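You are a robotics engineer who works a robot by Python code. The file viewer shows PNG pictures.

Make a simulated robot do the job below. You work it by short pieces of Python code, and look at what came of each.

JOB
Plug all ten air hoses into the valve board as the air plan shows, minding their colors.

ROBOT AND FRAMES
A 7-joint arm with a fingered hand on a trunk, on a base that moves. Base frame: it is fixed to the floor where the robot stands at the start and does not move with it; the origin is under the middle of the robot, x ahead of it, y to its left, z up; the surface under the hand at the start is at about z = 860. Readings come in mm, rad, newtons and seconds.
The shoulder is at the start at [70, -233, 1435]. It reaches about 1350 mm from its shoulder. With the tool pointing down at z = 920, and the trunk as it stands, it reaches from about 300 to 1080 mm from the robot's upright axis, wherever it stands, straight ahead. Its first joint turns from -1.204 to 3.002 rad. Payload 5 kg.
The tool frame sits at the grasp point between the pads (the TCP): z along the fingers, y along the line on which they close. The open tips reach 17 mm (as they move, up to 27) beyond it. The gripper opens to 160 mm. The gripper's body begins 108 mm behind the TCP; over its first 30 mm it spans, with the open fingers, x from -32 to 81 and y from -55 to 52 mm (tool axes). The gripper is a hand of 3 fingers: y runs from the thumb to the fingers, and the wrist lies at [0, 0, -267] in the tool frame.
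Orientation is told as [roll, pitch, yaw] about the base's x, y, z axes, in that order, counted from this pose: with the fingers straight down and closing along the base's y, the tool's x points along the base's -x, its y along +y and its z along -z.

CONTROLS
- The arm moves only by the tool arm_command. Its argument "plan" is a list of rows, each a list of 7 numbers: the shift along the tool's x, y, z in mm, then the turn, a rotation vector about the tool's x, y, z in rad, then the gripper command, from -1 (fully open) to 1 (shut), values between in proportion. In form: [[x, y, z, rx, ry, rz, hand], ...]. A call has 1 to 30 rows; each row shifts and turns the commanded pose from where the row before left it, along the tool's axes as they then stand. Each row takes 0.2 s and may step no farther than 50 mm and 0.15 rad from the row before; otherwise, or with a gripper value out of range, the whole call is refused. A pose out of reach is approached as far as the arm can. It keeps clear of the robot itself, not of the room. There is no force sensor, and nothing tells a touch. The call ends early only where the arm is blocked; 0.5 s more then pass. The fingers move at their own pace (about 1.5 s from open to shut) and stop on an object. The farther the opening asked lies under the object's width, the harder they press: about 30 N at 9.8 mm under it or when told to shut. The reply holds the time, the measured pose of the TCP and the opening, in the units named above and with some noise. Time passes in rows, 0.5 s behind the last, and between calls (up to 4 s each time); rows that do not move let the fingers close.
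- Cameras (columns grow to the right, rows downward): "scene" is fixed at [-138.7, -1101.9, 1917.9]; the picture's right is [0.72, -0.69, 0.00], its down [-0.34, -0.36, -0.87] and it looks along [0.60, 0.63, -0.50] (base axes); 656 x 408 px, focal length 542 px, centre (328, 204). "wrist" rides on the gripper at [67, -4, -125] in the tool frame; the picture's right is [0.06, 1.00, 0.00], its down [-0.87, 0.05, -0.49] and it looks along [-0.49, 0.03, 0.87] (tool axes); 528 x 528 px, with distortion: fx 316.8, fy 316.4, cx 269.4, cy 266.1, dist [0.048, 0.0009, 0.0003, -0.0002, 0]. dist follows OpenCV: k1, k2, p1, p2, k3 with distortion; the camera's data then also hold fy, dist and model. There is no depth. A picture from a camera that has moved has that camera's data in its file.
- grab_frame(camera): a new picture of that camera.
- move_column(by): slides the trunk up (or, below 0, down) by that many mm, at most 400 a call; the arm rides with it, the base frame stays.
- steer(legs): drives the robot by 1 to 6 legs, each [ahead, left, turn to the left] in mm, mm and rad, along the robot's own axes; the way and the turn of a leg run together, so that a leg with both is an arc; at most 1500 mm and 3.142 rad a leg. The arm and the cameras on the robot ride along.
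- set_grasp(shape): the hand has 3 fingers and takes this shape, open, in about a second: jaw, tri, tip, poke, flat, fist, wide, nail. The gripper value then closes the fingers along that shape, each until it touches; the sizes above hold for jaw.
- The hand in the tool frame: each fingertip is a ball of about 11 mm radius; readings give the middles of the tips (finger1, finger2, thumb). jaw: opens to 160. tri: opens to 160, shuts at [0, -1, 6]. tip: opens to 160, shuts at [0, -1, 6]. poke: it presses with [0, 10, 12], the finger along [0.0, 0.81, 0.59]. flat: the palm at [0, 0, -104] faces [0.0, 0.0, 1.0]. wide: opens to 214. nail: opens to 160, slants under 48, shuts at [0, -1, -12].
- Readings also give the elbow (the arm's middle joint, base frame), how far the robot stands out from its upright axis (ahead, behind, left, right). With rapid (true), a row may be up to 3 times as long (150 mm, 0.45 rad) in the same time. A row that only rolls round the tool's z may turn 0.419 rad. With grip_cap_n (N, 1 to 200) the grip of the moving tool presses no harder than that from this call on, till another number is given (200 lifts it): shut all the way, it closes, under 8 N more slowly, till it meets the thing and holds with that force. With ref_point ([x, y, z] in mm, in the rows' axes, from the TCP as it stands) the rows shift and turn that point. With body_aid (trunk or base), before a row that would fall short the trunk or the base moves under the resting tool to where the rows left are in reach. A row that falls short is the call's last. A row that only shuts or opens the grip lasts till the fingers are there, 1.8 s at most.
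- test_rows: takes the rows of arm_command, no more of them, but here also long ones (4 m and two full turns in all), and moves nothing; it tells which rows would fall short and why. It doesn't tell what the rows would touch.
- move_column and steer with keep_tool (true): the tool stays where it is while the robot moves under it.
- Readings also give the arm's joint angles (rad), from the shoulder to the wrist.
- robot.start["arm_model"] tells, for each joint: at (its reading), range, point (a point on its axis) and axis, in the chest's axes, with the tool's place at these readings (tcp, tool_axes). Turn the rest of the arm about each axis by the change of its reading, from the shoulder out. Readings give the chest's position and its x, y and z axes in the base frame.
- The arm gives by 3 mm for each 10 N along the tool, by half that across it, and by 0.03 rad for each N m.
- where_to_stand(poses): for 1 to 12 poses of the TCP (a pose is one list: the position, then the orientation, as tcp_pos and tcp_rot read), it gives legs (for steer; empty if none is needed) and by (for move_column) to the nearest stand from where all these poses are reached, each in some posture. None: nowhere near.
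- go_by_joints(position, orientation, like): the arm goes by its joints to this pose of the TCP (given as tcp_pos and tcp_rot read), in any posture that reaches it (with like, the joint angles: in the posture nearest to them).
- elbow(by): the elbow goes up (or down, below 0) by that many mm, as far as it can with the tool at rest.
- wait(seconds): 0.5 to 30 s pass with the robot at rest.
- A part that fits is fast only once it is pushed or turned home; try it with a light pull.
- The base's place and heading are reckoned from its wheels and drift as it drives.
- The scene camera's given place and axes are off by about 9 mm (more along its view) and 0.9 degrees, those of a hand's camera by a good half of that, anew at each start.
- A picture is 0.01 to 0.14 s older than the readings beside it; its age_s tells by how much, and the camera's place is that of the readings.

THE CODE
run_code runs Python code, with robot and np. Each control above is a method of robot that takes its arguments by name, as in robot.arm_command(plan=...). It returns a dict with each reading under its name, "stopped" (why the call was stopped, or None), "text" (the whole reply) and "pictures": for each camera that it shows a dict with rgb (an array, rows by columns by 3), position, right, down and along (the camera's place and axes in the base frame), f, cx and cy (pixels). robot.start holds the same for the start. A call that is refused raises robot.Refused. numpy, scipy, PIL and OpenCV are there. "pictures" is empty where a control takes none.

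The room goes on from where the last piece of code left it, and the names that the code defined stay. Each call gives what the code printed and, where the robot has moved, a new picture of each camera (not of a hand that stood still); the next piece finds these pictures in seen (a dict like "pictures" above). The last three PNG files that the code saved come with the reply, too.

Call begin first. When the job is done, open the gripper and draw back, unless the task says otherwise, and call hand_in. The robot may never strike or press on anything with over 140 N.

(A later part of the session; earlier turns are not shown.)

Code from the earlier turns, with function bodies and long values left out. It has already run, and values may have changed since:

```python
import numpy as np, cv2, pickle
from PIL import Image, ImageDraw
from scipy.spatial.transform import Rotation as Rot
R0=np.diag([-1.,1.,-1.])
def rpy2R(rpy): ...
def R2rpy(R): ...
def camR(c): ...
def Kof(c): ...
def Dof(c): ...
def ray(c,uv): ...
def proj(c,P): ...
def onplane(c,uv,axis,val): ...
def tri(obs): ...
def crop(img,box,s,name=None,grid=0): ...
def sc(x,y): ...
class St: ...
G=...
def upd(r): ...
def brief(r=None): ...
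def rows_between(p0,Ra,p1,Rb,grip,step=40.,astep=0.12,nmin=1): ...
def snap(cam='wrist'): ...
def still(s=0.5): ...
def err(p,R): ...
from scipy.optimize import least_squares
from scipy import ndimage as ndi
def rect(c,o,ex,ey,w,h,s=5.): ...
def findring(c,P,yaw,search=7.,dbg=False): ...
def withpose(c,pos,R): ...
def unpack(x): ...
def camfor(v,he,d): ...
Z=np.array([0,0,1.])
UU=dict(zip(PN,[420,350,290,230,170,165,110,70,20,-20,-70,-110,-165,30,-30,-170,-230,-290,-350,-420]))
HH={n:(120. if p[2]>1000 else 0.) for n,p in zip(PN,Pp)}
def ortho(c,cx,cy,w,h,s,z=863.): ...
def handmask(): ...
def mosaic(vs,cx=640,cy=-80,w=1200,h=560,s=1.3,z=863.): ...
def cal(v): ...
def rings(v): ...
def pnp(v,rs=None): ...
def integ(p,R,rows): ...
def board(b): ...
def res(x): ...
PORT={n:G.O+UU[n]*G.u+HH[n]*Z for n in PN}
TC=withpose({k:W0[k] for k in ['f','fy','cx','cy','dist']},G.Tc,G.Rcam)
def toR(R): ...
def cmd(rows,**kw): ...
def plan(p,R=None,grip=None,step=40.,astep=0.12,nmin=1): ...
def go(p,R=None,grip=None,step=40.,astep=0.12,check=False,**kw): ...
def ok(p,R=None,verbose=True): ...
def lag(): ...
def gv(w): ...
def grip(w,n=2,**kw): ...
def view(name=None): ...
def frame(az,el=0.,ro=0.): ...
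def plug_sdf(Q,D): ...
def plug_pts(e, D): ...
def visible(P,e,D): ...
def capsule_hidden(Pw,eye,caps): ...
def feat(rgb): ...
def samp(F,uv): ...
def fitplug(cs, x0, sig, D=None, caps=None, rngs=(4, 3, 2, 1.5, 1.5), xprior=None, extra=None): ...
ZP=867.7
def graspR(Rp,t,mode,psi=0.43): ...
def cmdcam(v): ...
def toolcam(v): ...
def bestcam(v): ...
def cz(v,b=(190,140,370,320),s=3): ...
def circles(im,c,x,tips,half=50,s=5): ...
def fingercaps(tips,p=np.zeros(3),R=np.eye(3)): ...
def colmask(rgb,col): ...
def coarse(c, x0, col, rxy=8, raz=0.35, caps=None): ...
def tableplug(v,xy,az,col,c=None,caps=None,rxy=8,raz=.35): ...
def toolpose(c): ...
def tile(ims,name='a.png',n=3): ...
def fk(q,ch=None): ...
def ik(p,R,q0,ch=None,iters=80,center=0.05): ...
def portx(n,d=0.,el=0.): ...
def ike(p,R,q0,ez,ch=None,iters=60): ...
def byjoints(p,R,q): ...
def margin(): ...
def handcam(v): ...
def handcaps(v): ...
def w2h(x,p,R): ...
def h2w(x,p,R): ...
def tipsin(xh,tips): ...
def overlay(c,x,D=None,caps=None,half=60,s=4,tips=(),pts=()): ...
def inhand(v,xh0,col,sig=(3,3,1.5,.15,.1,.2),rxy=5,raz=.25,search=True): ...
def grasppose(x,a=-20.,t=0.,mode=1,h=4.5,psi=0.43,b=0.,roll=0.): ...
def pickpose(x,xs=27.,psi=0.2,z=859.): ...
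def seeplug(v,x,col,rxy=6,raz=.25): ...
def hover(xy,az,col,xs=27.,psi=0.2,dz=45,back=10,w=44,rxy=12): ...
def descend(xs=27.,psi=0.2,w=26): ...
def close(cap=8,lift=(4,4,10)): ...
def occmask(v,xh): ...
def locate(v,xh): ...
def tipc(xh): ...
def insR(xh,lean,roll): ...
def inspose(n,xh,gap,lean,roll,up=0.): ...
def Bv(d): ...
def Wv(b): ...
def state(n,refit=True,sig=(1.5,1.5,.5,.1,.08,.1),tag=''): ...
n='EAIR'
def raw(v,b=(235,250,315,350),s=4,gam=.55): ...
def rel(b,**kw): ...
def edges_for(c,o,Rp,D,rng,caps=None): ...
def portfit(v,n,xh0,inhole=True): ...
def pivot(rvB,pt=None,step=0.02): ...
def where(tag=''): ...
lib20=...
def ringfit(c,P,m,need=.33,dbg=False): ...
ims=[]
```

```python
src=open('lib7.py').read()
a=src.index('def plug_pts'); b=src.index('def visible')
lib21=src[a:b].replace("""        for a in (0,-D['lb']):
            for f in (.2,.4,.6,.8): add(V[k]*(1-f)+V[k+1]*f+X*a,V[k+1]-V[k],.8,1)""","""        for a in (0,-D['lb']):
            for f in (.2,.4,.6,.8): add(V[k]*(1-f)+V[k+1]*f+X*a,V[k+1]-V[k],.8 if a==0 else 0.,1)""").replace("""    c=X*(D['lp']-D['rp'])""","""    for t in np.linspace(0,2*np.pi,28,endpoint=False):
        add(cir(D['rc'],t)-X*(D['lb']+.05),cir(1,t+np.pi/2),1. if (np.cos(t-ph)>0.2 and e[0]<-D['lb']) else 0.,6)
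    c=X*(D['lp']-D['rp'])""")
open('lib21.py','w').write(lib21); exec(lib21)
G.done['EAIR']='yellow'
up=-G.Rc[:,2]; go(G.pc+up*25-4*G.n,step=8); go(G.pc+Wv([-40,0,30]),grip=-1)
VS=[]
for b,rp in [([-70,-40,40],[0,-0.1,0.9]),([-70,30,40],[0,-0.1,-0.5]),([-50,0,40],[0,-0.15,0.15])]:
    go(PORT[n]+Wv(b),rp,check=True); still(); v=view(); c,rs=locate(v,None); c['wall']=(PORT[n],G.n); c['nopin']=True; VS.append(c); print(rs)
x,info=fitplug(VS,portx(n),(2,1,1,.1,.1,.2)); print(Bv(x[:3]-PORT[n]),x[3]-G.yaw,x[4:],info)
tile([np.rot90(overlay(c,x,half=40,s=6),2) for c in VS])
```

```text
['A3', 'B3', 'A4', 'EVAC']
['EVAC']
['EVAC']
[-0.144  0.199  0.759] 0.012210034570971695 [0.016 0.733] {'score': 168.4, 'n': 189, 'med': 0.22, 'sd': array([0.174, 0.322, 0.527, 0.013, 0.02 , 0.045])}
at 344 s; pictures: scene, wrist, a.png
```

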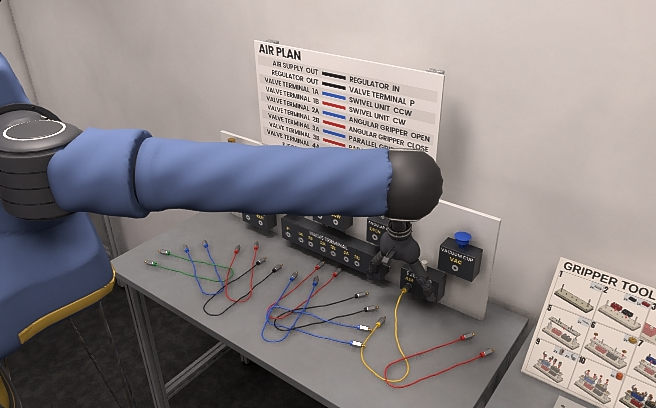

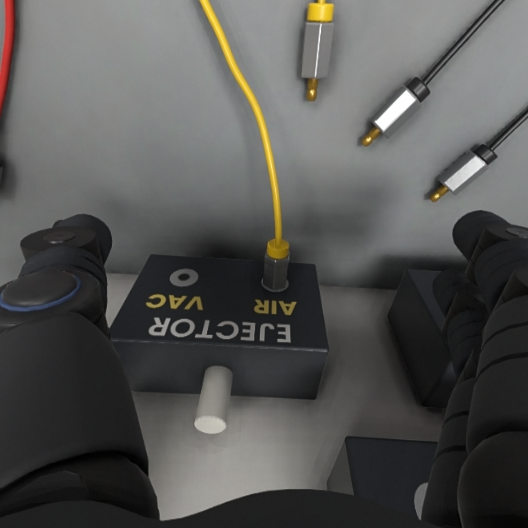

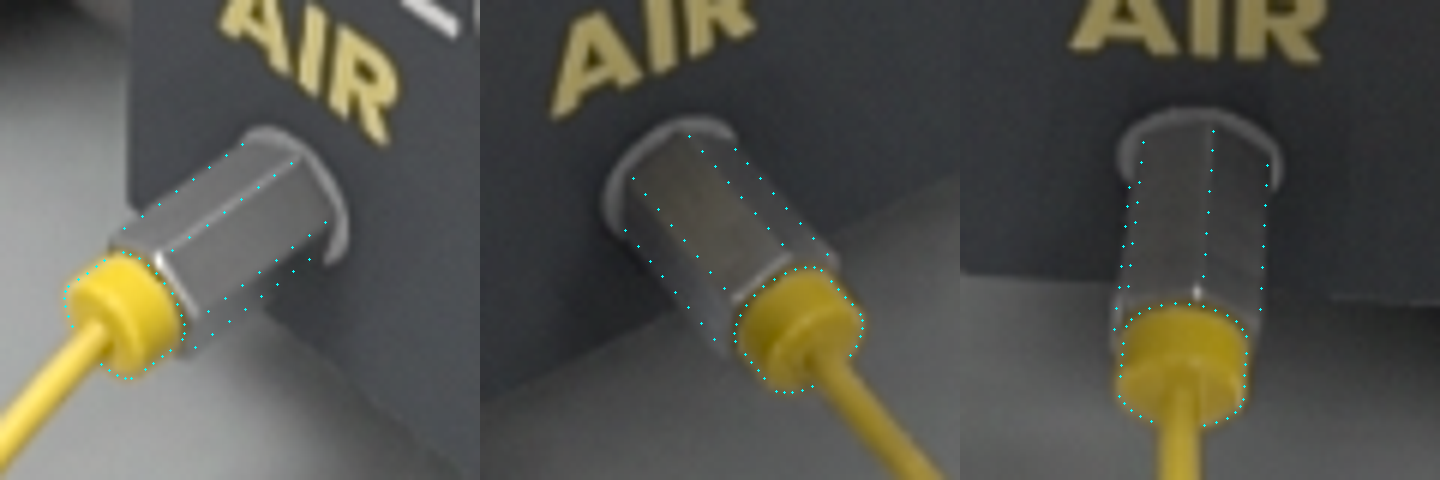

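```python
vo=G.views[-4]; vh=G.views[-5]
print(vo['tips'],vh['tips'])
g=lambda v:(255*(v['rgb']/255.)**.5).astype(np.uint8)
a=crop(g(vo),(0,190,528,390),3,grid=20); b=crop(g(vh),(0,190,528,390),3,grid=20)
Image.fromarray(np.vstack([np.array(a),np.array(b)])).save('a.png')
T2=withpose(TC,G.Tc+[30,0,0],G.Rcam)
print(tri([(TC,np.array([411.,226])),(T2,np.array([393.,297]))]))
```

```text
[[ 14.7  21.5 -12.4]
 [-15.1  22.4 -11.4]
 [ -0.7 -23.2 -12.9]] [[ 14.5   0.6 -12.2]
 [-14.9  12.7 -11.1]
 [ -0.4 -13.9 -12.3]]
(array([ 28.487,  44.325, -26.173]), [array([2. , 0.3]), array([-1.7, -0.4])])
at 344 s; pictures: a.png
```

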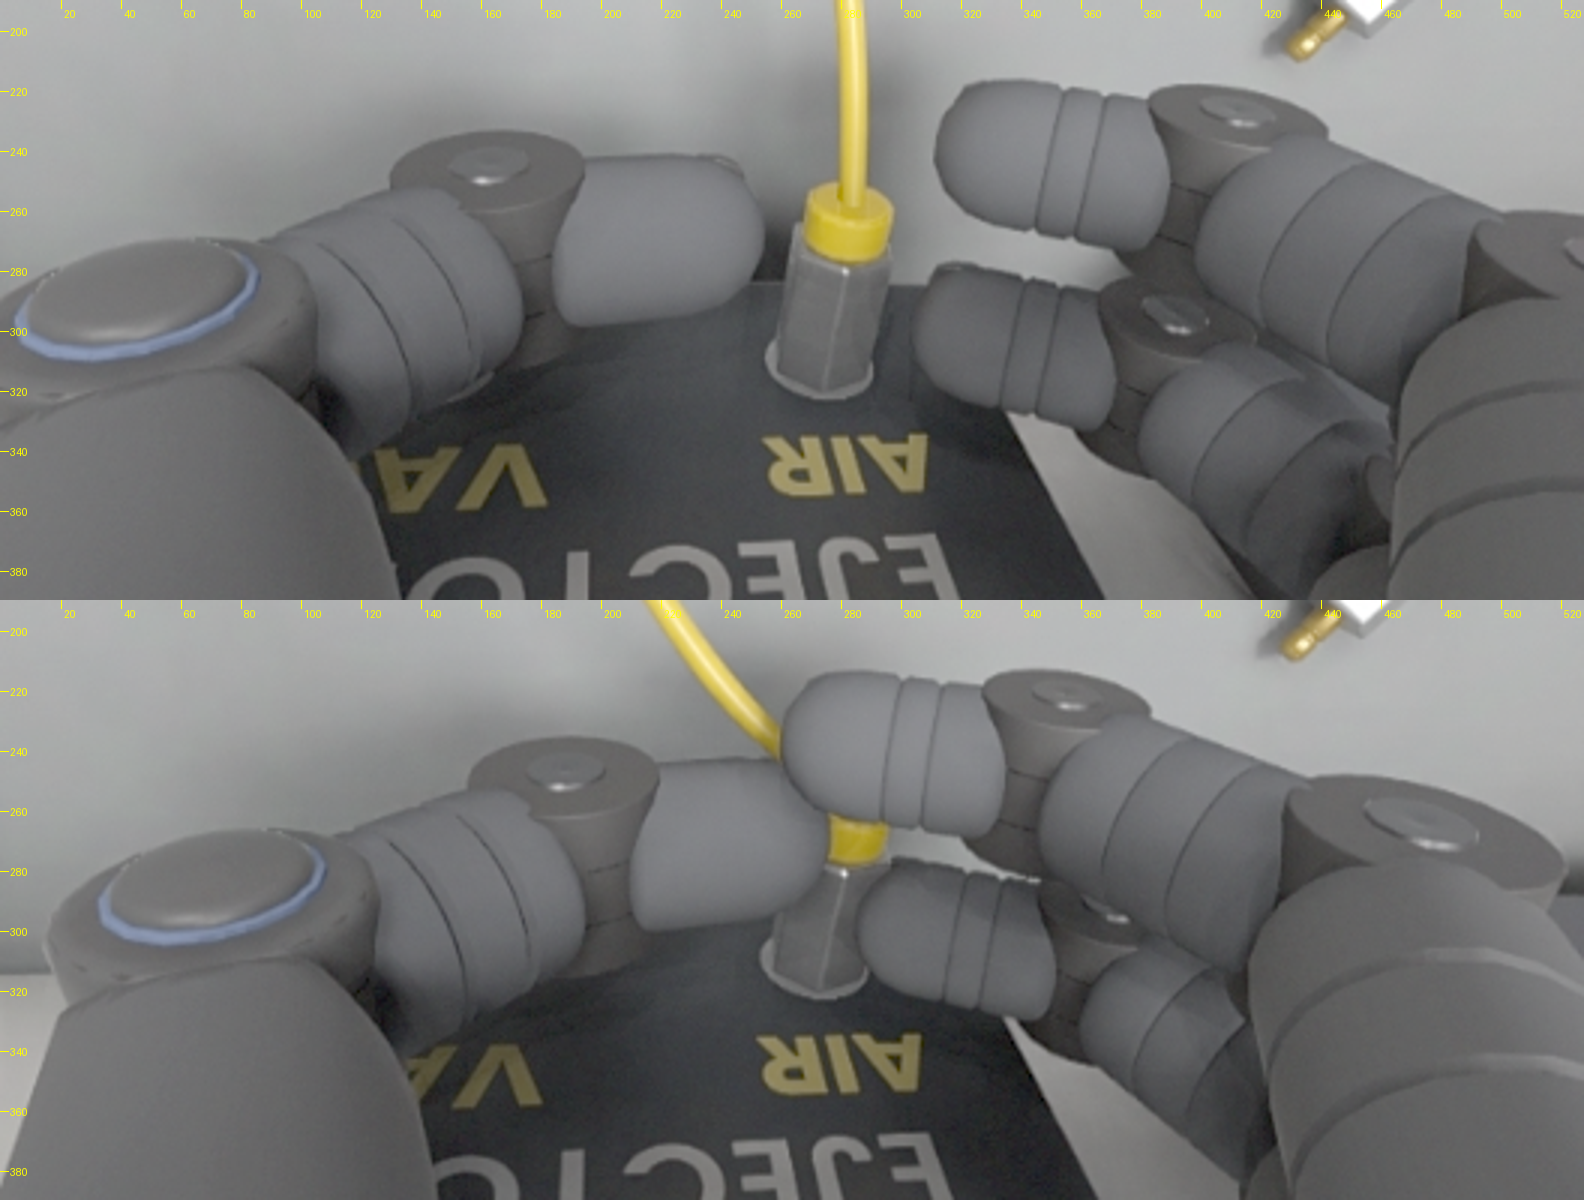

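```python
lib22 = r'''
# board frame boxes: (n0,n1,u0,u1,h0,h1)
BOX={'term':(0,55,-195,195,-24,53),'reg':(0,55,260,380,-24,53),'ej':(0,55,-380,-260,-24,53),'sup':(0,55,370,470,96,173),'pg':(0,55,140,260,96,173),
'sw':(0,55,-60,60,96,173),'ag':(0,55,-260,-140,96,173),'cup':(0,55,-470,-370,96,173),'plate':(55,70,-490,490,-60,270),'sign':(55,80,-320,320,270,700),
'knob':(8,46,301,339,53,90),'sil':(19,35,-328,-312,53,92),'lever':(14,40,407,433,173,275),'pgj':(14,40,155,245,173,230),'swt':(5,50,-50,22,173,195),'agj':(19,35,-250,-150,173,250),'cupt':(3,52,-444,-396,173,220),'wall':(130,400,-2000,2000,-900,2000)}
def boxsd(Q,b):
    lo=np.array(b[0::2],float); hi=np.array(b[1::2],float); d=np.maximum(lo-Q,Q-hi)
    return np.linalg.norm(np.maximum(d,0),axis=1)+np.minimum(d.max(1),0)
def handmodel(ty):
    S=[]
    def seg(a,b,r0,r1,nm):
        for f in np.linspace(0,1,7): S.append((*(np.array(a)*(1-f)+np.array(b)*f),r0*(1-f)+r1*f,nm))
    for x,s,nm,r in ((15,1,'ff',(10.7,12,14.5,15)),(-15,1,'rf',(10.7,12,14.5,15)),(0,-1,'th',(12.3,13,19,19))):
        P=[(x,s*ty,12.),(x,s*(ty+22),26.),(x,s*(ty*.75+(50 if s>0 else 54)),56.),(x,s*38,112.)]
        for k in range(3): seg(P[k],P[k+1],r[k],r[k+1],nm+str(k))
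    for x in (-12,12):
        for y in np.linspace(-35,32,5):
            for z in (126,146): S.append((x,y,z,20,'palm'))
    for z in (165,185,205): S.append((0,0,z,35,'flange'))
    S.append((0,0,267,45,'wrist'))
    for y in (-11,0,11):
        for z in (143,152,161,170):
            for x in (40,51): S.append((x,y,z,0,'box'))
    S.append((-70,-4,132,22,'cam'))
    return np.array([s[:3] for s in S],float),np.array([s[3] for s in S],float),[s[4] for s in S]
def clear(p,R,ty=14.,skip=None,top=3):
    C,r,nm=handmodel(ty); W=p+C@(R@R0).T; Q=np.c_[(W-G.O)@G.n,(W-G.O)@G.u,W[:,2]-G.O[2]]; out={}
    def put(d,k):
        for part in set(nm):
            m=np.array([a==part for a in nm]); out[(part,k)]=round(float(d[m].min()),1)
    for k,b in BOX.items():
        d=boxsd(Q,b)-r
        if d.min()<40: put(d,k)
    for k in G.done:
        if k==skip: continue
        D=Q-[0,UU[k],HH[k]]; rr=np.hypot(D[:,1],D[:,2])
        d=np.minimum(np.hypot(np.maximum(rr-8,0),np.maximum(-24-D[:,0],0)),np.hypot(np.maximum(rr-6.3,0),np.maximum(-31-D[:,0],0)))-r
        if d.min()<40: put(d,'plug'+k)
    return sorted([(v,k[0],k[1]) for k,v in out.items()])[:top]
XH0=np.array([27.9,-1.7,4.6,-.08,-.02,.53])
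'''
open('lib22.py','w').write(lib22); exec(lib22)
for i,v in enumerate(G.views):
    if i>=len(G.views)-45 and v['tips'][2][2]<0 and v['tips'][2][1]>-17 and Bv(v['pc']-PORT['EAIR'])[0]<-37.9:
        x,info=fitplug([handcam(v)],XH0,(2,2,.3,.1,.1,.06),caps=handcaps(v),rngs=(3,2.5,2,1.5,1.5)); print(i,x,info['score'],info['sd'].round(2))
ROLL=dict(P=.47,A1=0.,B1=-.17,A2=-.5,B2=.6,A3=.2,B3=.04,A4=-.4,RIN=.2,ROUT=0.,EVAC=-.08,SUP=.35,PGO=.15,PGC=.15,CW=.15,CCW=.15,AGO=.15,AGC=.15,CUP=.15)
keep=dict(G.done)
for k in ['P','ROUT','RIN','A2','B2','A4','A3','B3','B1','A1','EVAC','CUP','SUP','PGO','PGC','CW','CCW','AGO','AGC']:
    p,R=inspose(k,XH0,-12.2,0.03,ROLL[k]); r=ik(p,R,[1.6,.4,-2.1,1.8,-1,0,1.2],iters=50)
    print(k,clear(p,R,top=4),'ik %.2f %.1f'%(r[2],r[1])); G.done[k]='x'
G.done=keep
```

```text
94 [28.153 -1.58   4.6   -0.052 -0.065  0.474] 49.3 [0.26 0.09 0.3  0.01 0.01 0.04]
95 [27.919 -1.528  4.582 -0.055 -0.072  0.479] 41.9 [0.27 0.11 0.3  0.01 0.01 0.04]
96 [28.132 -1.833  4.617 -0.038 -0.092  0.537] 42.0 [0.27 0.1  0.3  0.01 0.01 0.05]
97 [27.891 -1.822  4.606 -0.041 -0.1    0.528] 41.8 [0.29 0.1  0.3  0.01 0.01 0.05]
107 [28.978 -1.604  4.611 -0.094  0.003  0.467] 45.3 [0.27 0.12 0.3  0.01 0.01 0.04]
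P [(0.3, 'palm', 'sw'), (2.1, 'flange', 'sw'), (2.2, 'palm', 'pg'), (3.6, 'ff0', 'term')] ik 0.55 0.0
ROUT [(-3.2, 'palm', 'pg'), (3.6, 'ff0', 'reg'), (4.5, 'ff1', 'reg'), (4.9, 'ff2', 'reg')] ik 0.28 0.0
RIN [(-0.3, 'th1', 'plugROUT'), (3.1, 'th0', 'plugROUT'), (3.6, 'ff0', 'reg'), (4.3, 'ff2', 'sup')] ik 0.38 0.0
A2 [(-3.2, 'palm', 'sw'), (3.6, 'ff0', 'term'), (4.5, 'ff1', 'term'), (4.6, 'ff2', 'term')] ik 0.11 0.0
B2 [(-0.3, 'flange', 'ag'), (1.2, 'palm', 'ag'), (2.2, 'palm', 'sw'), (3.6, 'ff0', 'term')] ik 0.60 0.0
A4 [(-3.2, 'palm', 'ag'), (3.6, 'ff0', 'term'), (4.5, 'ff1', 'term'), (4.6, 'ff2', 'term')] ik 0.17 0.0
A3 [(-0.7, 'palm', 'ag'), (2.3, 'palm', 'sw'), (3.6, 'ff0', 'term'), (4.2, 'ff2', 'sw')] ik 0.40 0.0
B3 [(-3.2, 'palm', 'ag'), (1.2, 'ff0', 'plugA3'), (2.7, 'ff1', 'plugA3'), (3.6, 'ff0', 'term')] ik 0.34 0.0
B1 [(-3.2, 'palm', 'sw'), (3.6, 'ff0', 'term'), (4.5, 'ff1', 'term'), (4.8, 'ff2', 'term')] ik 0.24 0.0
A1 [(-1.3, 'th0', 'plugB1'), (-0.0, 'th1', 'plugB1'), (2.2, 'palm', 'pg'), (2.9, 'palm', 'sw')] ik 0.31 0.0
EVAC [(-3.2, 'palm', 'cup'), (3.6, 'ff0', 'ej'), (4.5, 'ff1', 'ej'), (4.9, 'ff2', 'ej')] ik 0.31 0.0
CUP [(3.6, 'ff0', 'cup'), (4.5, 'ff1', 'cup'), (6.0, 'ff2', 'cup'), (7.7, 'ff2', 'cupt')] ik 0.28 0.0
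SUP [(3.6, 'ff0', 'sup'), (4.5, 'ff1', 'sup'), (10.4, 'ff2', 'sup'), (10.5, 'th1', 'sup')] ik 0.38 0.0
PGO [(3.6, 'ff0', 'pg'), (4.8, 'ff1', 'pg'), (5.3, 'th1', 'pg'), (5.3, 'th2', 'pg')] ik 0.36 0.0
PGC [(3.6, 'ff0', 'pg'), (4.5, 'ff1', 'pg'), (5.9, 'ff2', 'pg'), (13.4, 'th0', 'pg')] ik 0.36 0.0
CW [(3.6, 'ff0', 'sw'), (4.8, 'ff1', 'sw'), (5.3, 'th1', 'sw'), (5.3, 'th2', 'sw')] ik 0.35 0.0
CCW [(3.6, 'ff0', 'sw'), (4.5, 'ff1', 'sw'), (5.9, 'ff2', 'sw'), (9.7, 'ff2', 'swt')] ik 0.34 0.0
AGO [(3.6, 'ff0', 'ag'), (4.8, 'ff1', 'ag'), (5.3, 'th1', 'ag'), (5.3, 'th2', 'ag')] ik 0.32 0.0
AGC [(3.6, 'ff0', 'ag'), (4.5, 'ff1', 'ag'), (5.9, 'ff2', 'ag'), (7.9, 'box', 'agj')] ik 0.32 0.0
at 344 s; pictures: none, as the robot has not moved
```

```python
lib23 = r'''
XHL=np.array([28.,-1.7,4.6,-.05,-.07,.53])
def safe(p,R=None,ty=14.,lim=3.,skip=None):
    R=G.Rc if R is None else toR(R); rv=Rot.from_matrix(G.Rc.T@R).as_rotvec(); worst=(99,)
    N=int(max(np.linalg.norm(p-G.pc)/15,np.linalg.norm(rv)/.08))+1
    for f in np.linspace(0,1,N+1)[1:]:
        c=clear(G.pc+(p-G.pc)*f,G.Rc@Rot.from_rotvec(rv*f).as_matrix(),ty,skip,1)
        if c and c[0]<worst: worst=c[0]
    if worst[0]<lim: raise RuntimeError('too close %s'%(worst,))
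    return worst
def sgo(p,R=None,grip=None,lim=3.,**kw):
    p=np.array(p,float); g=G.grip if grip is None else grip; ty=max(14,(1-min(g,G.grip))*40+11)
    safe(p,R,ty,lim); return go(p,R,grip,check=True,**kw)
def hover(xy,az,col,xs=27.,psi=0.2,dz=45,back=10,w=44,rxy=12,raz=.35):
    x=np.array([xy[0],xy[1],ZP,az,0,.54]); p,R=pickpose(x,xs,psi); A=frame(az)[:,0]
    if abs(G.grip-gv(w))>.01: grip(w,1,grip_cap_n=200)
    q=p+[0,0,dz]-back*A
    if np.linalg.norm((q-G.pc)[:2])>40: sgo(q+[0,0,40]-20*G.n,R)
    sgo(q,R,step=25); still(); v=view()
    x,info,c=seeplug(v,x,col,rxy,raz); print('hover',x[[0,1,3]],info['score'],info['col'],margin(),clear(*pickpose(x,xs,psi),24,top=2))
    G.x=x; G.col=col; G.ims=[overlay(c,x)]; return x,info
def heldfit(v,x0=None,sig=(2.5,2,.3,.1,.1,.08)):
    hc=handcam(v); hc['gain']=1.5; x0=XHL if x0 is None else x0; best=None
    for dx in (0,-2,2):
        x,info=fitplug([hc],x0+[dx,0,0,0,0,0],sig,caps=handcaps(v),rngs=(3,2.5,2,1.5,1.5),xprior=np.r_[x0[:2],4.6,x0[3:5],.53])
        if best is None or info['score']>best[1]['score']: best=(x,info)
    x,info=best
    return x,info,np.ascontiguousarray(np.rot90(overlay(hc,x,caps=handcaps(v),half=48,s=5),2))
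def close(cap=8,lift=(4,4,10)):
    grip(0,4,grip_cap_n=cap); print(' shut',G.r['width'],G.r['fingertips'])
    rows=[]
    for dz in lift: rows+=[[0,0,-dz,0,0,0,1.],[0,0,0,0,0,0,1.]]
    cmd(rows); still(); v=view()
    xh,info,im=heldfit(v); G.ims.append(im); G.xh=xh
    print(' held',G.r['width'],G.r['fingertips'],xh,info['score'])
'''
open('lib23.py','w').write(lib23); exec(lib23)
hover((819,-258),-0.43,'black'); tile(G.ims)
```

```text
hover [ 816.539 -257.377   -0.423] 74.0 1.79 q[ 1.41  0.64 -1.9   1.54 -1.14 -0.13  1.13] m=0.33(j5) elbow [ 536. -537. 1446.] [(21.1, 'ff1', 'term'), (21.1, 'ff2', 'term')]
at 350 s; pictures: scene, wrist, a.png
```

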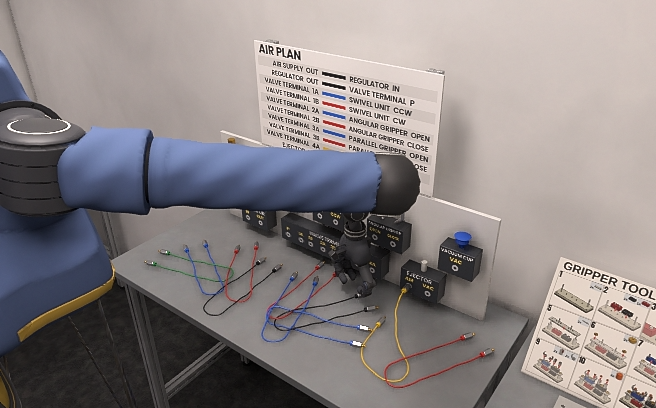

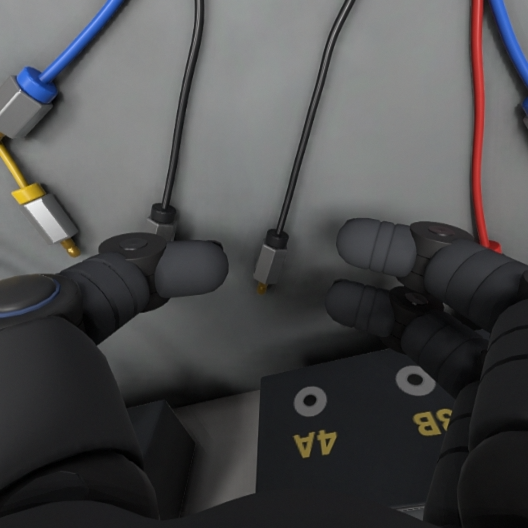

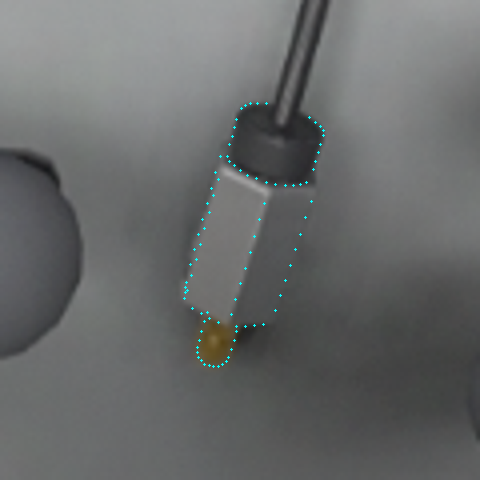

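```python
descend(); close()
sgo(G.pc+[-40,18,50],step=15); sgo([690,-200,1040],step=20); still(); v=view(); xh,info,im=heldfit(v); G.ims.append(im); print(xh,info['score'])
tile(G.ims[1:])
```

```text
low [1.2 0.5 0. ] z 868.9 868.2 76.2
 low [-0.4  0.1  0. ] z 868.4 868.8 76.6
 down 859.0 857.7 [26.608 -5.078  8.723 -0.204 -0.007  0.497] 78.0
 shut 8.3 [[15.6, 8.4, -11.0], [-15.1, 16.3, -12.1], [0.0, -19.5, -13.2]]
 held 1.7 [[15.5, 4.4, -10.9], [-16.1, 14.0, -12.4], [-0.2, -15.3, -13.1]] [27.135 -1.004  4.608  0.002 -0.069  0.449] 49.1
[27.424 -0.919  4.579 -0.023 -0.068  0.464] 47.3
at 363 s; pictures: scene, wrist, a.png
```

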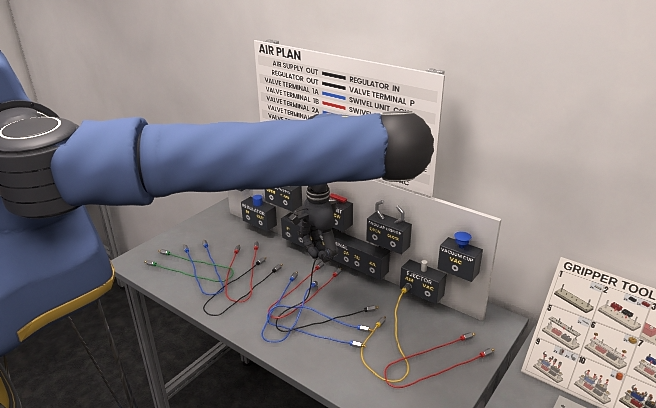

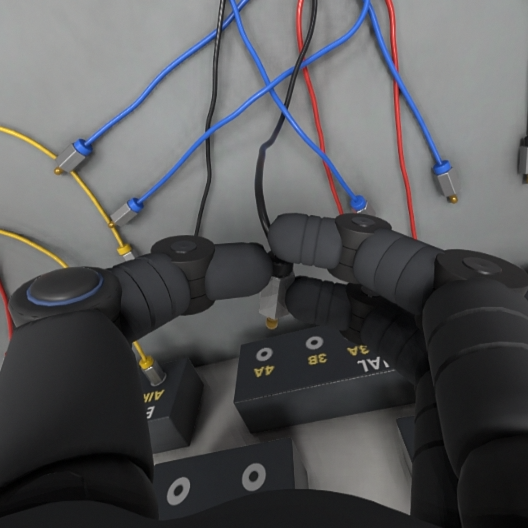

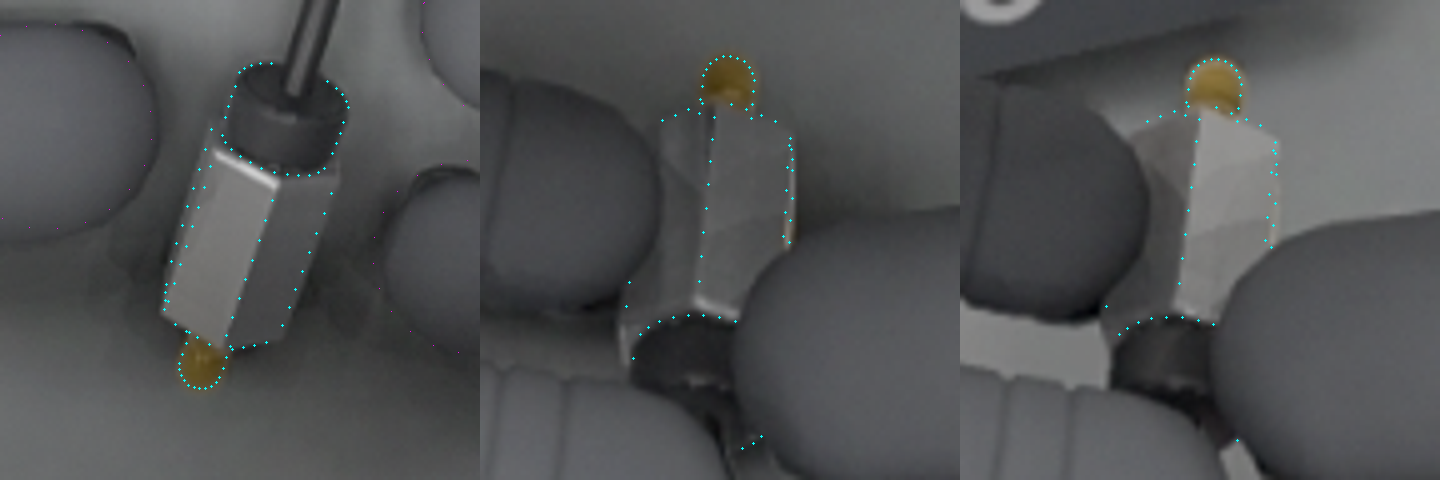

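```python
ims=[]
def sc_(b=(130,150,450,408),s=2.4): return np.array(crop(snap('scene')['rgb'],b,s))
for p in ([660,-170,1120],[650,-140,1200]):
    sgo(p,[0,0,0],step=15); still(); ims.append(sc_()); v=view()
xh,info,im=heldfit(v); print(xh,info['score'],margin())
tile(ims)
```

```text
[27.601 -0.992  4.605 -0.03  -0.054  0.468] 41.5 q[ 1.94  0.61 -1.99  2.1  -1.25  0.16  1.46] m=0.22(j5) elbow [ 526. -523. 1691.]
at 368 s; pictures: scene, wrist, a.png
```

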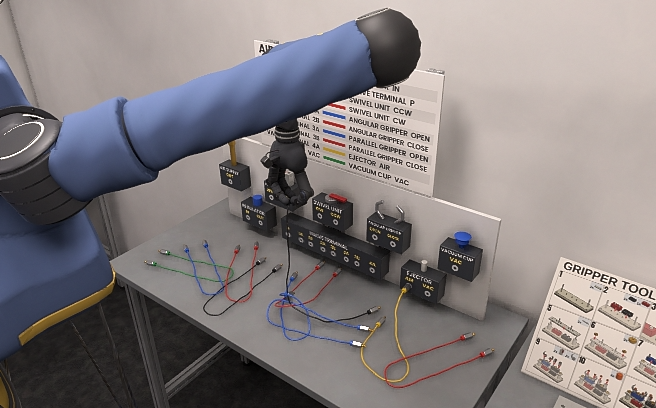

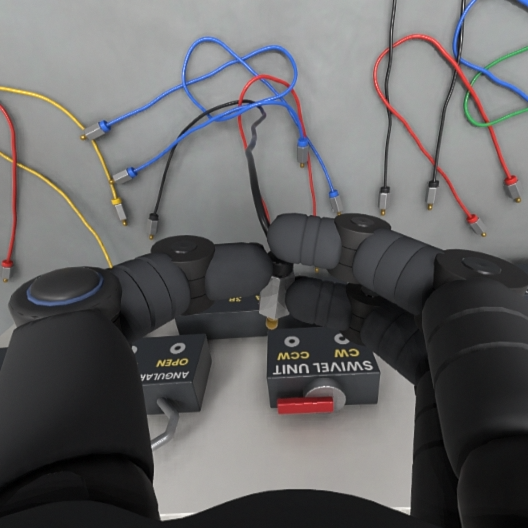

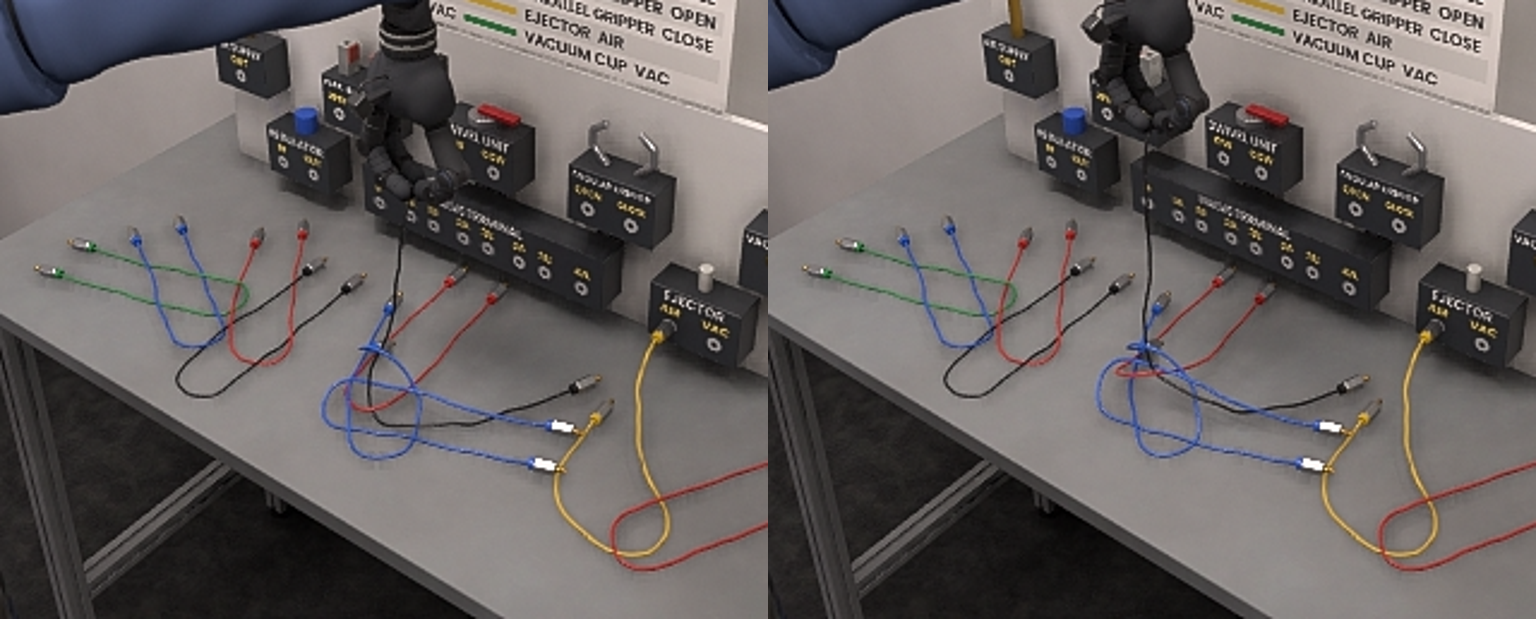

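```python
ims=[]
for p in ([650,-140,1270],[660,-140,1340],[670,-140,1400],[680,-140,1450]):
    sgo(p,step=12); still(); ims.append(sc_((170,150,430,380),2.8)); v=view()
xh,info,im=heldfit(v); print(xh,info['score'],margin())
tile(ims,n=2)
```

```text
[27.105 -0.985  4.611 -0.032 -0.081  0.463] 45.9 q[ 2.38  0.54 -2.07  1.96 -1.28  0.6   1.34] m=0.19(j5) elbow [ 429. -494. 1876.]
at 377 s; pictures: scene, wrist, a.png
```

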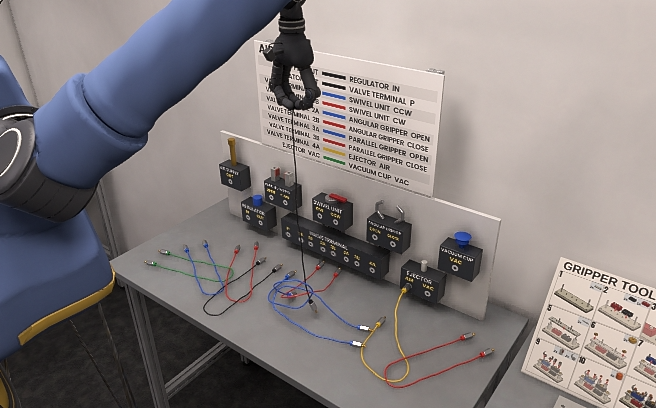

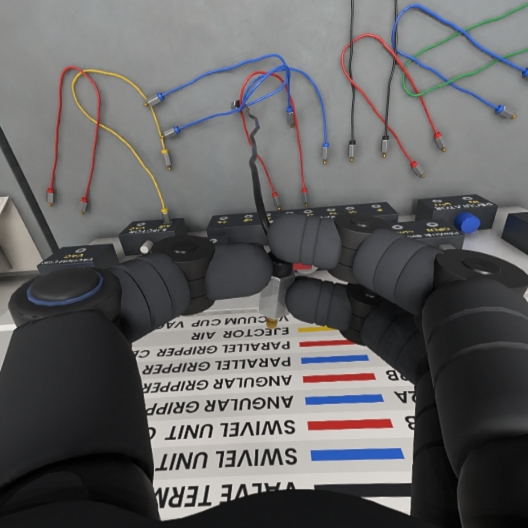

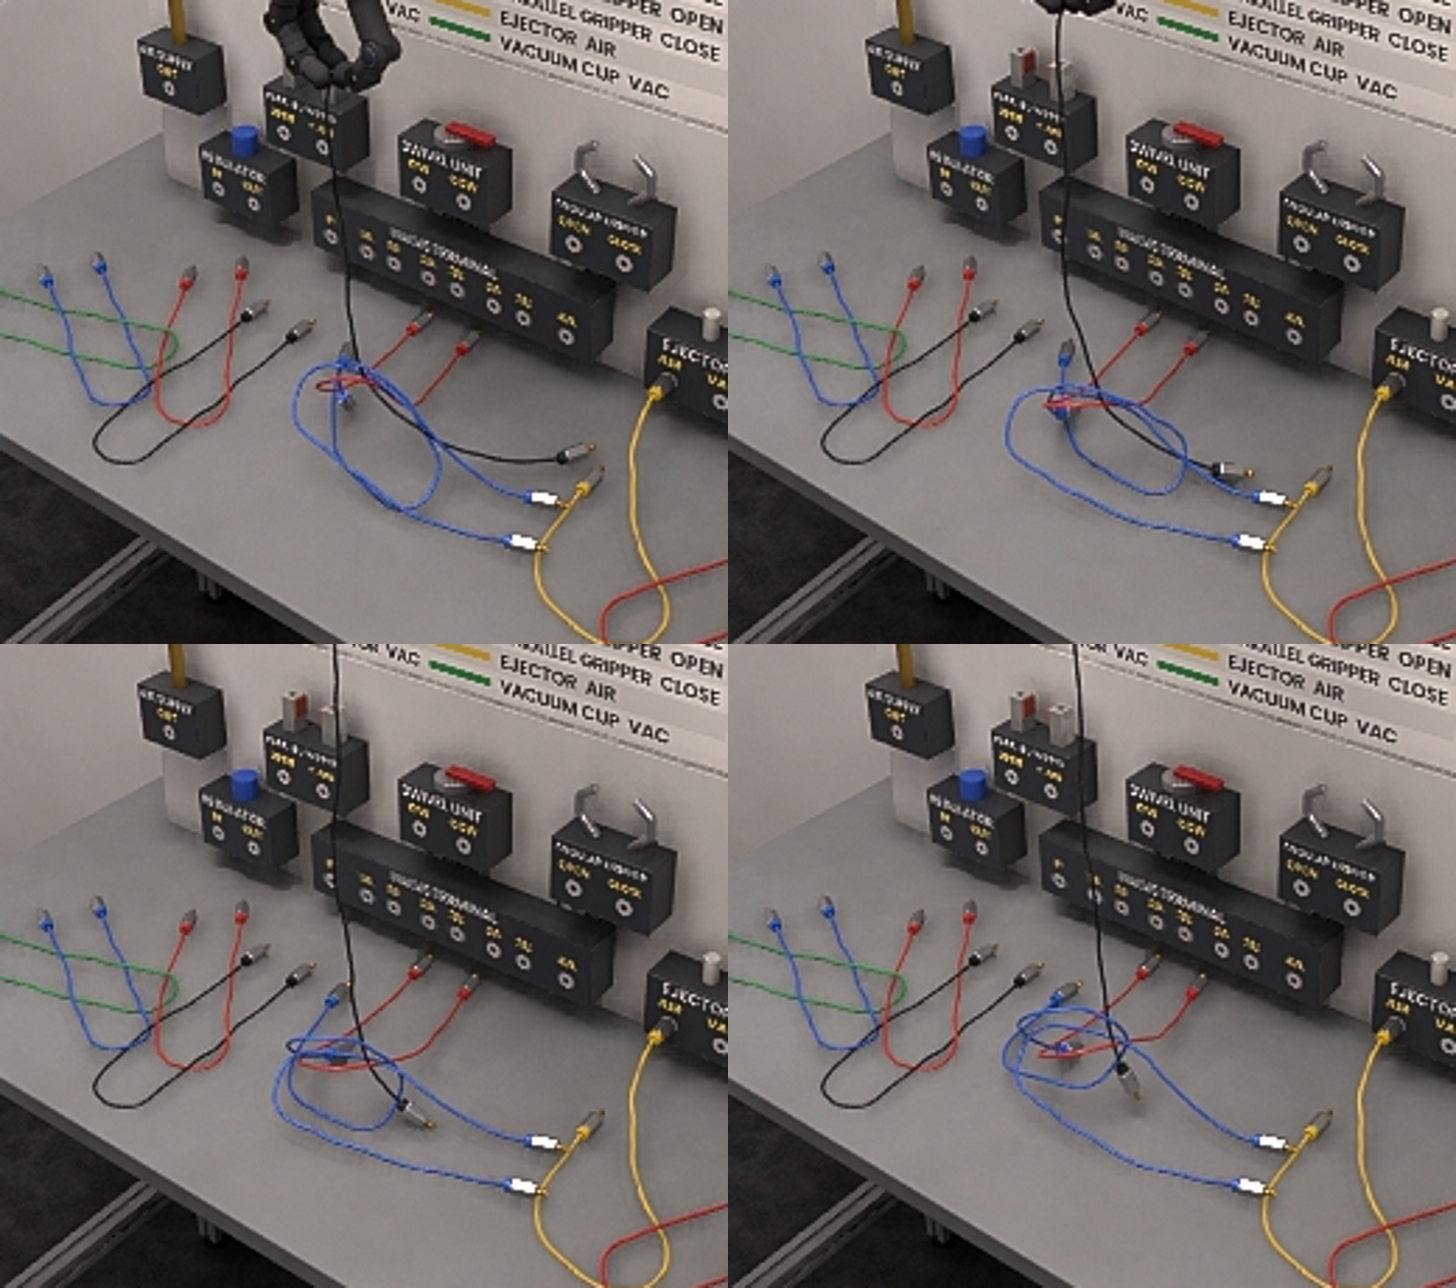

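```python
ims=[]
for p in ([700,-140,1480],[715,-130,1520]):
    sgo(p,step=8); still(1); ims.append(sc_((220,200,400,370),4)); v=view()
print(margin()); tile(ims,n=2)
```

```text
q[ 2.47  0.45 -2.14  1.81 -1.28  0.73  1.23] m=0.18(j5) elbow [ 407. -449. 1929.]
at 383 s; pictures: scene, wrist, a.png
```

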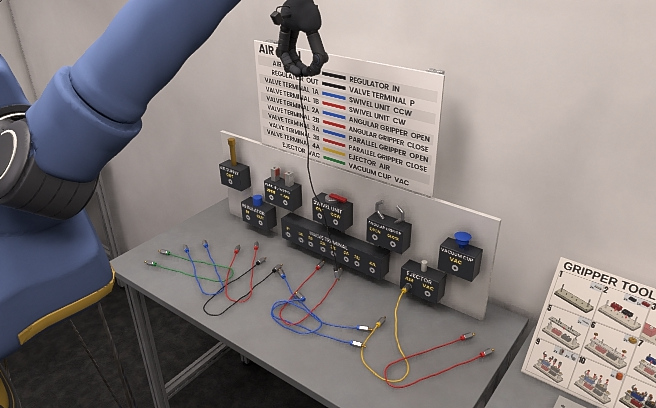

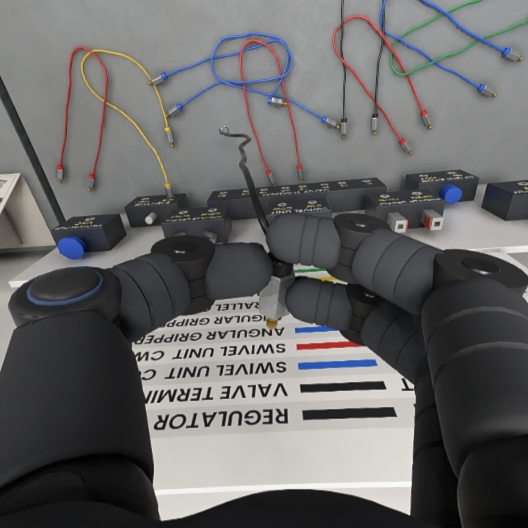

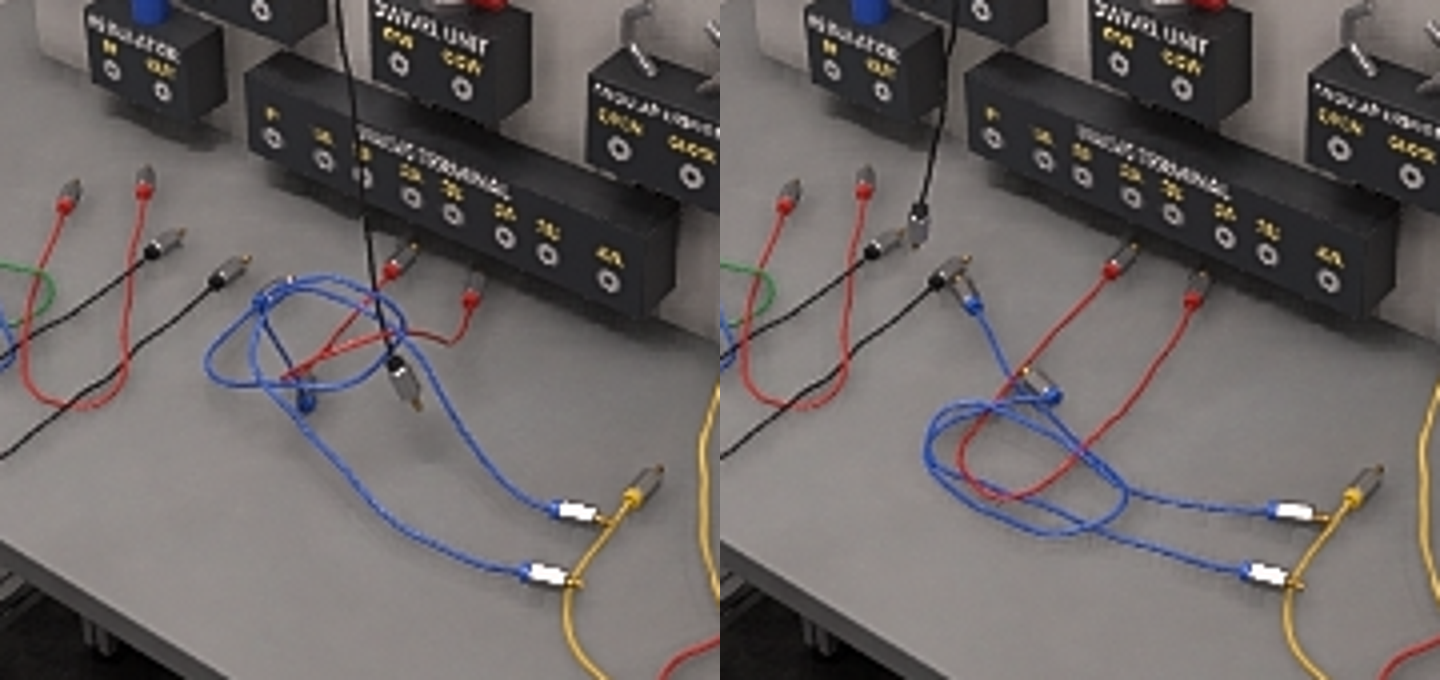

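```python
still(4)
sgo([680,-60,1545],step=8); sgo([600,330,1545],[0,0,0.15],step=12); print(margin())
sgo([560,410,1540],step=6); still(5); print(margin()); v=view()
xh,info,im=heldfit(v); print(xh,info['score'])
crop(snap('scene')['rgb'],(90,100,290,330),4,'a.png')
```

```text
q[ 2.46 -0.2  -1.86  1.46 -1.16  0.91  1.58] m=0.20(j2) elbow [ 421.  -88. 1947.]
would fall short: row 2 (row 2: the arm would meet the robot's body; short by 22.0 mm and 0.0 rad; no clear posture reaches the last pose from here; it does with the base 100.0 mm ahead and 0.0 to the left; it does with the tool turned by [0.157, 0.209, 0.0] rad about the base axes; with body_aid the robot looks for a place from which the rows are in reach)
fingertips at the last pose, as now bent (base frame): [[543.0, 411.0, 1551.0], [571.0, 426.0, 1551.0], [561.0, 395.0, 1553.0]]
Traceback (most recent call last):
  File "code59", line 4, in <module>
    sgo([560,410,1540],step=6); still(5); print(margin()); v=view()
    ~~~^^^^^^^^^^^^^^^^^^^^^^^
RuntimeError: out of reach
at 404 s; pictures: scene, wrist
```

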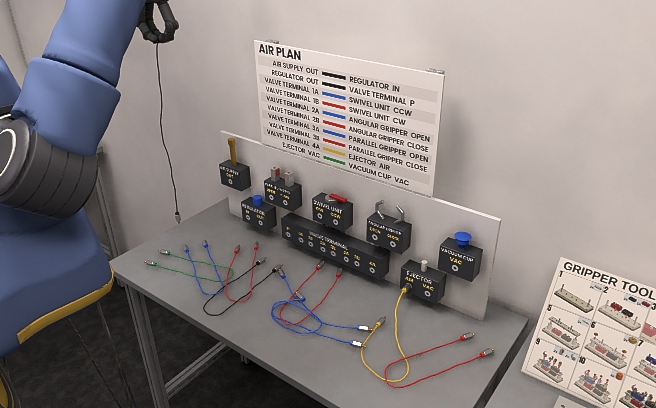

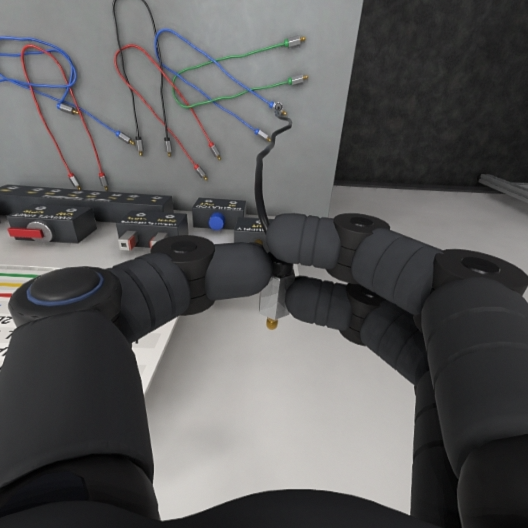

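```python
print(tri([(seen['scene'],np.array([178.,217])),(cal(seen['wrist']),np.array([280.,108]))]),G.pc)
for p in ([640,410,1500],[640,410,1430],[660,400,1380],[690,390,1300]): print(ok(p),end=' ')
sgo([640,405,1500],step=6); still(5); print(margin())
crop(snap('scene')['rgb'],(90,100,290,330),4,'a.png')
```

```text
(array([557.591, 333.671, 996.485]), [array([ 1. , -0.2]), array([ 1. , -1.5])]) [ 600.  330. 1545.]
would fall short: row 2 (row 2: the arm would meet the robot's body; short by 32.0 mm and 0.0 rad; no clear posture reaches the last pose from here; it does with the base 100.0 mm ahead and 0.0 to the left; it does with the tool turned by [0.157, 0.209, 0.0] rad about the base axes; with body_aid the robot looks for a place from which the rows are in reach)
fingertips at the last pose, as now bent (base frame): [[623.0, 411.0, 1511.0], [651.0, 426.0, 1511.0], [641.0, 396.0, 1513.0]]
False True True True would fall short: row 2 (row 2: the arm would meet the robot's body; short by 21.0 mm and 0.0 rad; no clear posture reaches the last pose from here; it does with the base 100.0 mm ahead and 0.0 to the left; it does with the tool turned by [0.157, 0.209, 0.0] rad about the base axes; with body_aid the robot looks for a place from which the rows are in reach)
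fingertips at the last pose, as now bent (base frame): [[623.0, 406.0, 1511.0], [651.0, 421.0, 1511.0], [641.0, 390.0, 1513.0]]
Traceback (most recent call last):
  File "code60", line 4, in <module>
    sgo([640,405,1500],step=6); still(5); print(margin())
    ~~~^^^^^^^^^^^^^^^^^^^^^^^
RuntimeError: out of reach
at 410 s; pictures: scene, wrist
```

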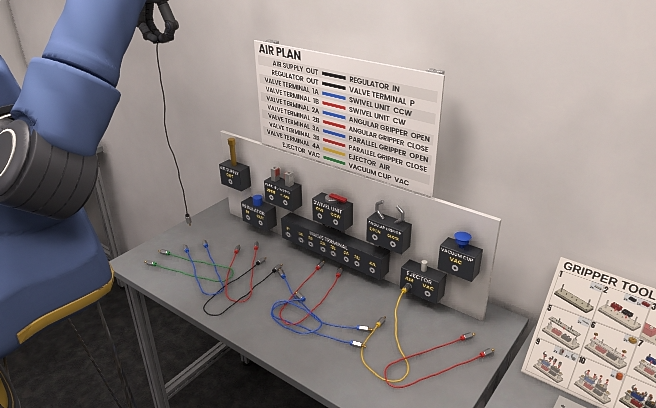

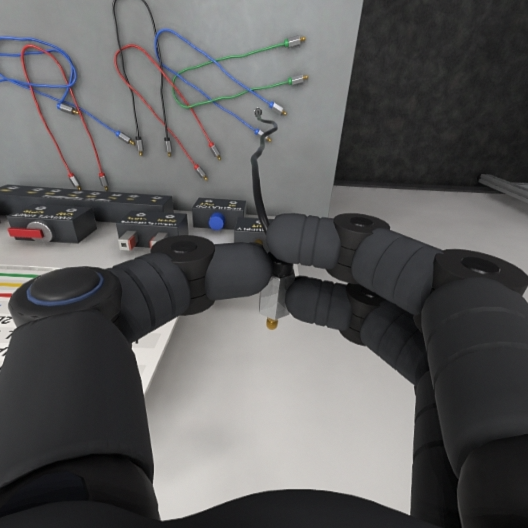

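```python
sgo([600,330,1475],step=8); 
for p in ([580,400,1450],[600,410,1440],[560,400,1440]): print(ok(p,verbose=False),end=' ')
t=[p for p in ([560,405,1445],[580,405,1445],[600,405,1445],[630,405,1445]) if ok(p,verbose=False)][0]; print(t)
sgo(t,step=4); still(6); print(margin())
ims=[sc_((90,130,290,330),3)]
sgo(G.pc+[0,0,-20],step=4); still(2); ims.append(sc_((90,130,290,330),3))
sgo([t[0]+50,415,1370],step=6); still(1); ims.append(sc_((90,130,290,330),3))
tile(ims)
```

```text
True True True [560, 405, 1445]
q[ 2.3  -0.31 -1.78  1.45 -1.19  0.74  1.68] m=0.09(j2) elbow [ 466.  -25. 1878.]
at 440 s; pictures: scene, wrist, a.png
```

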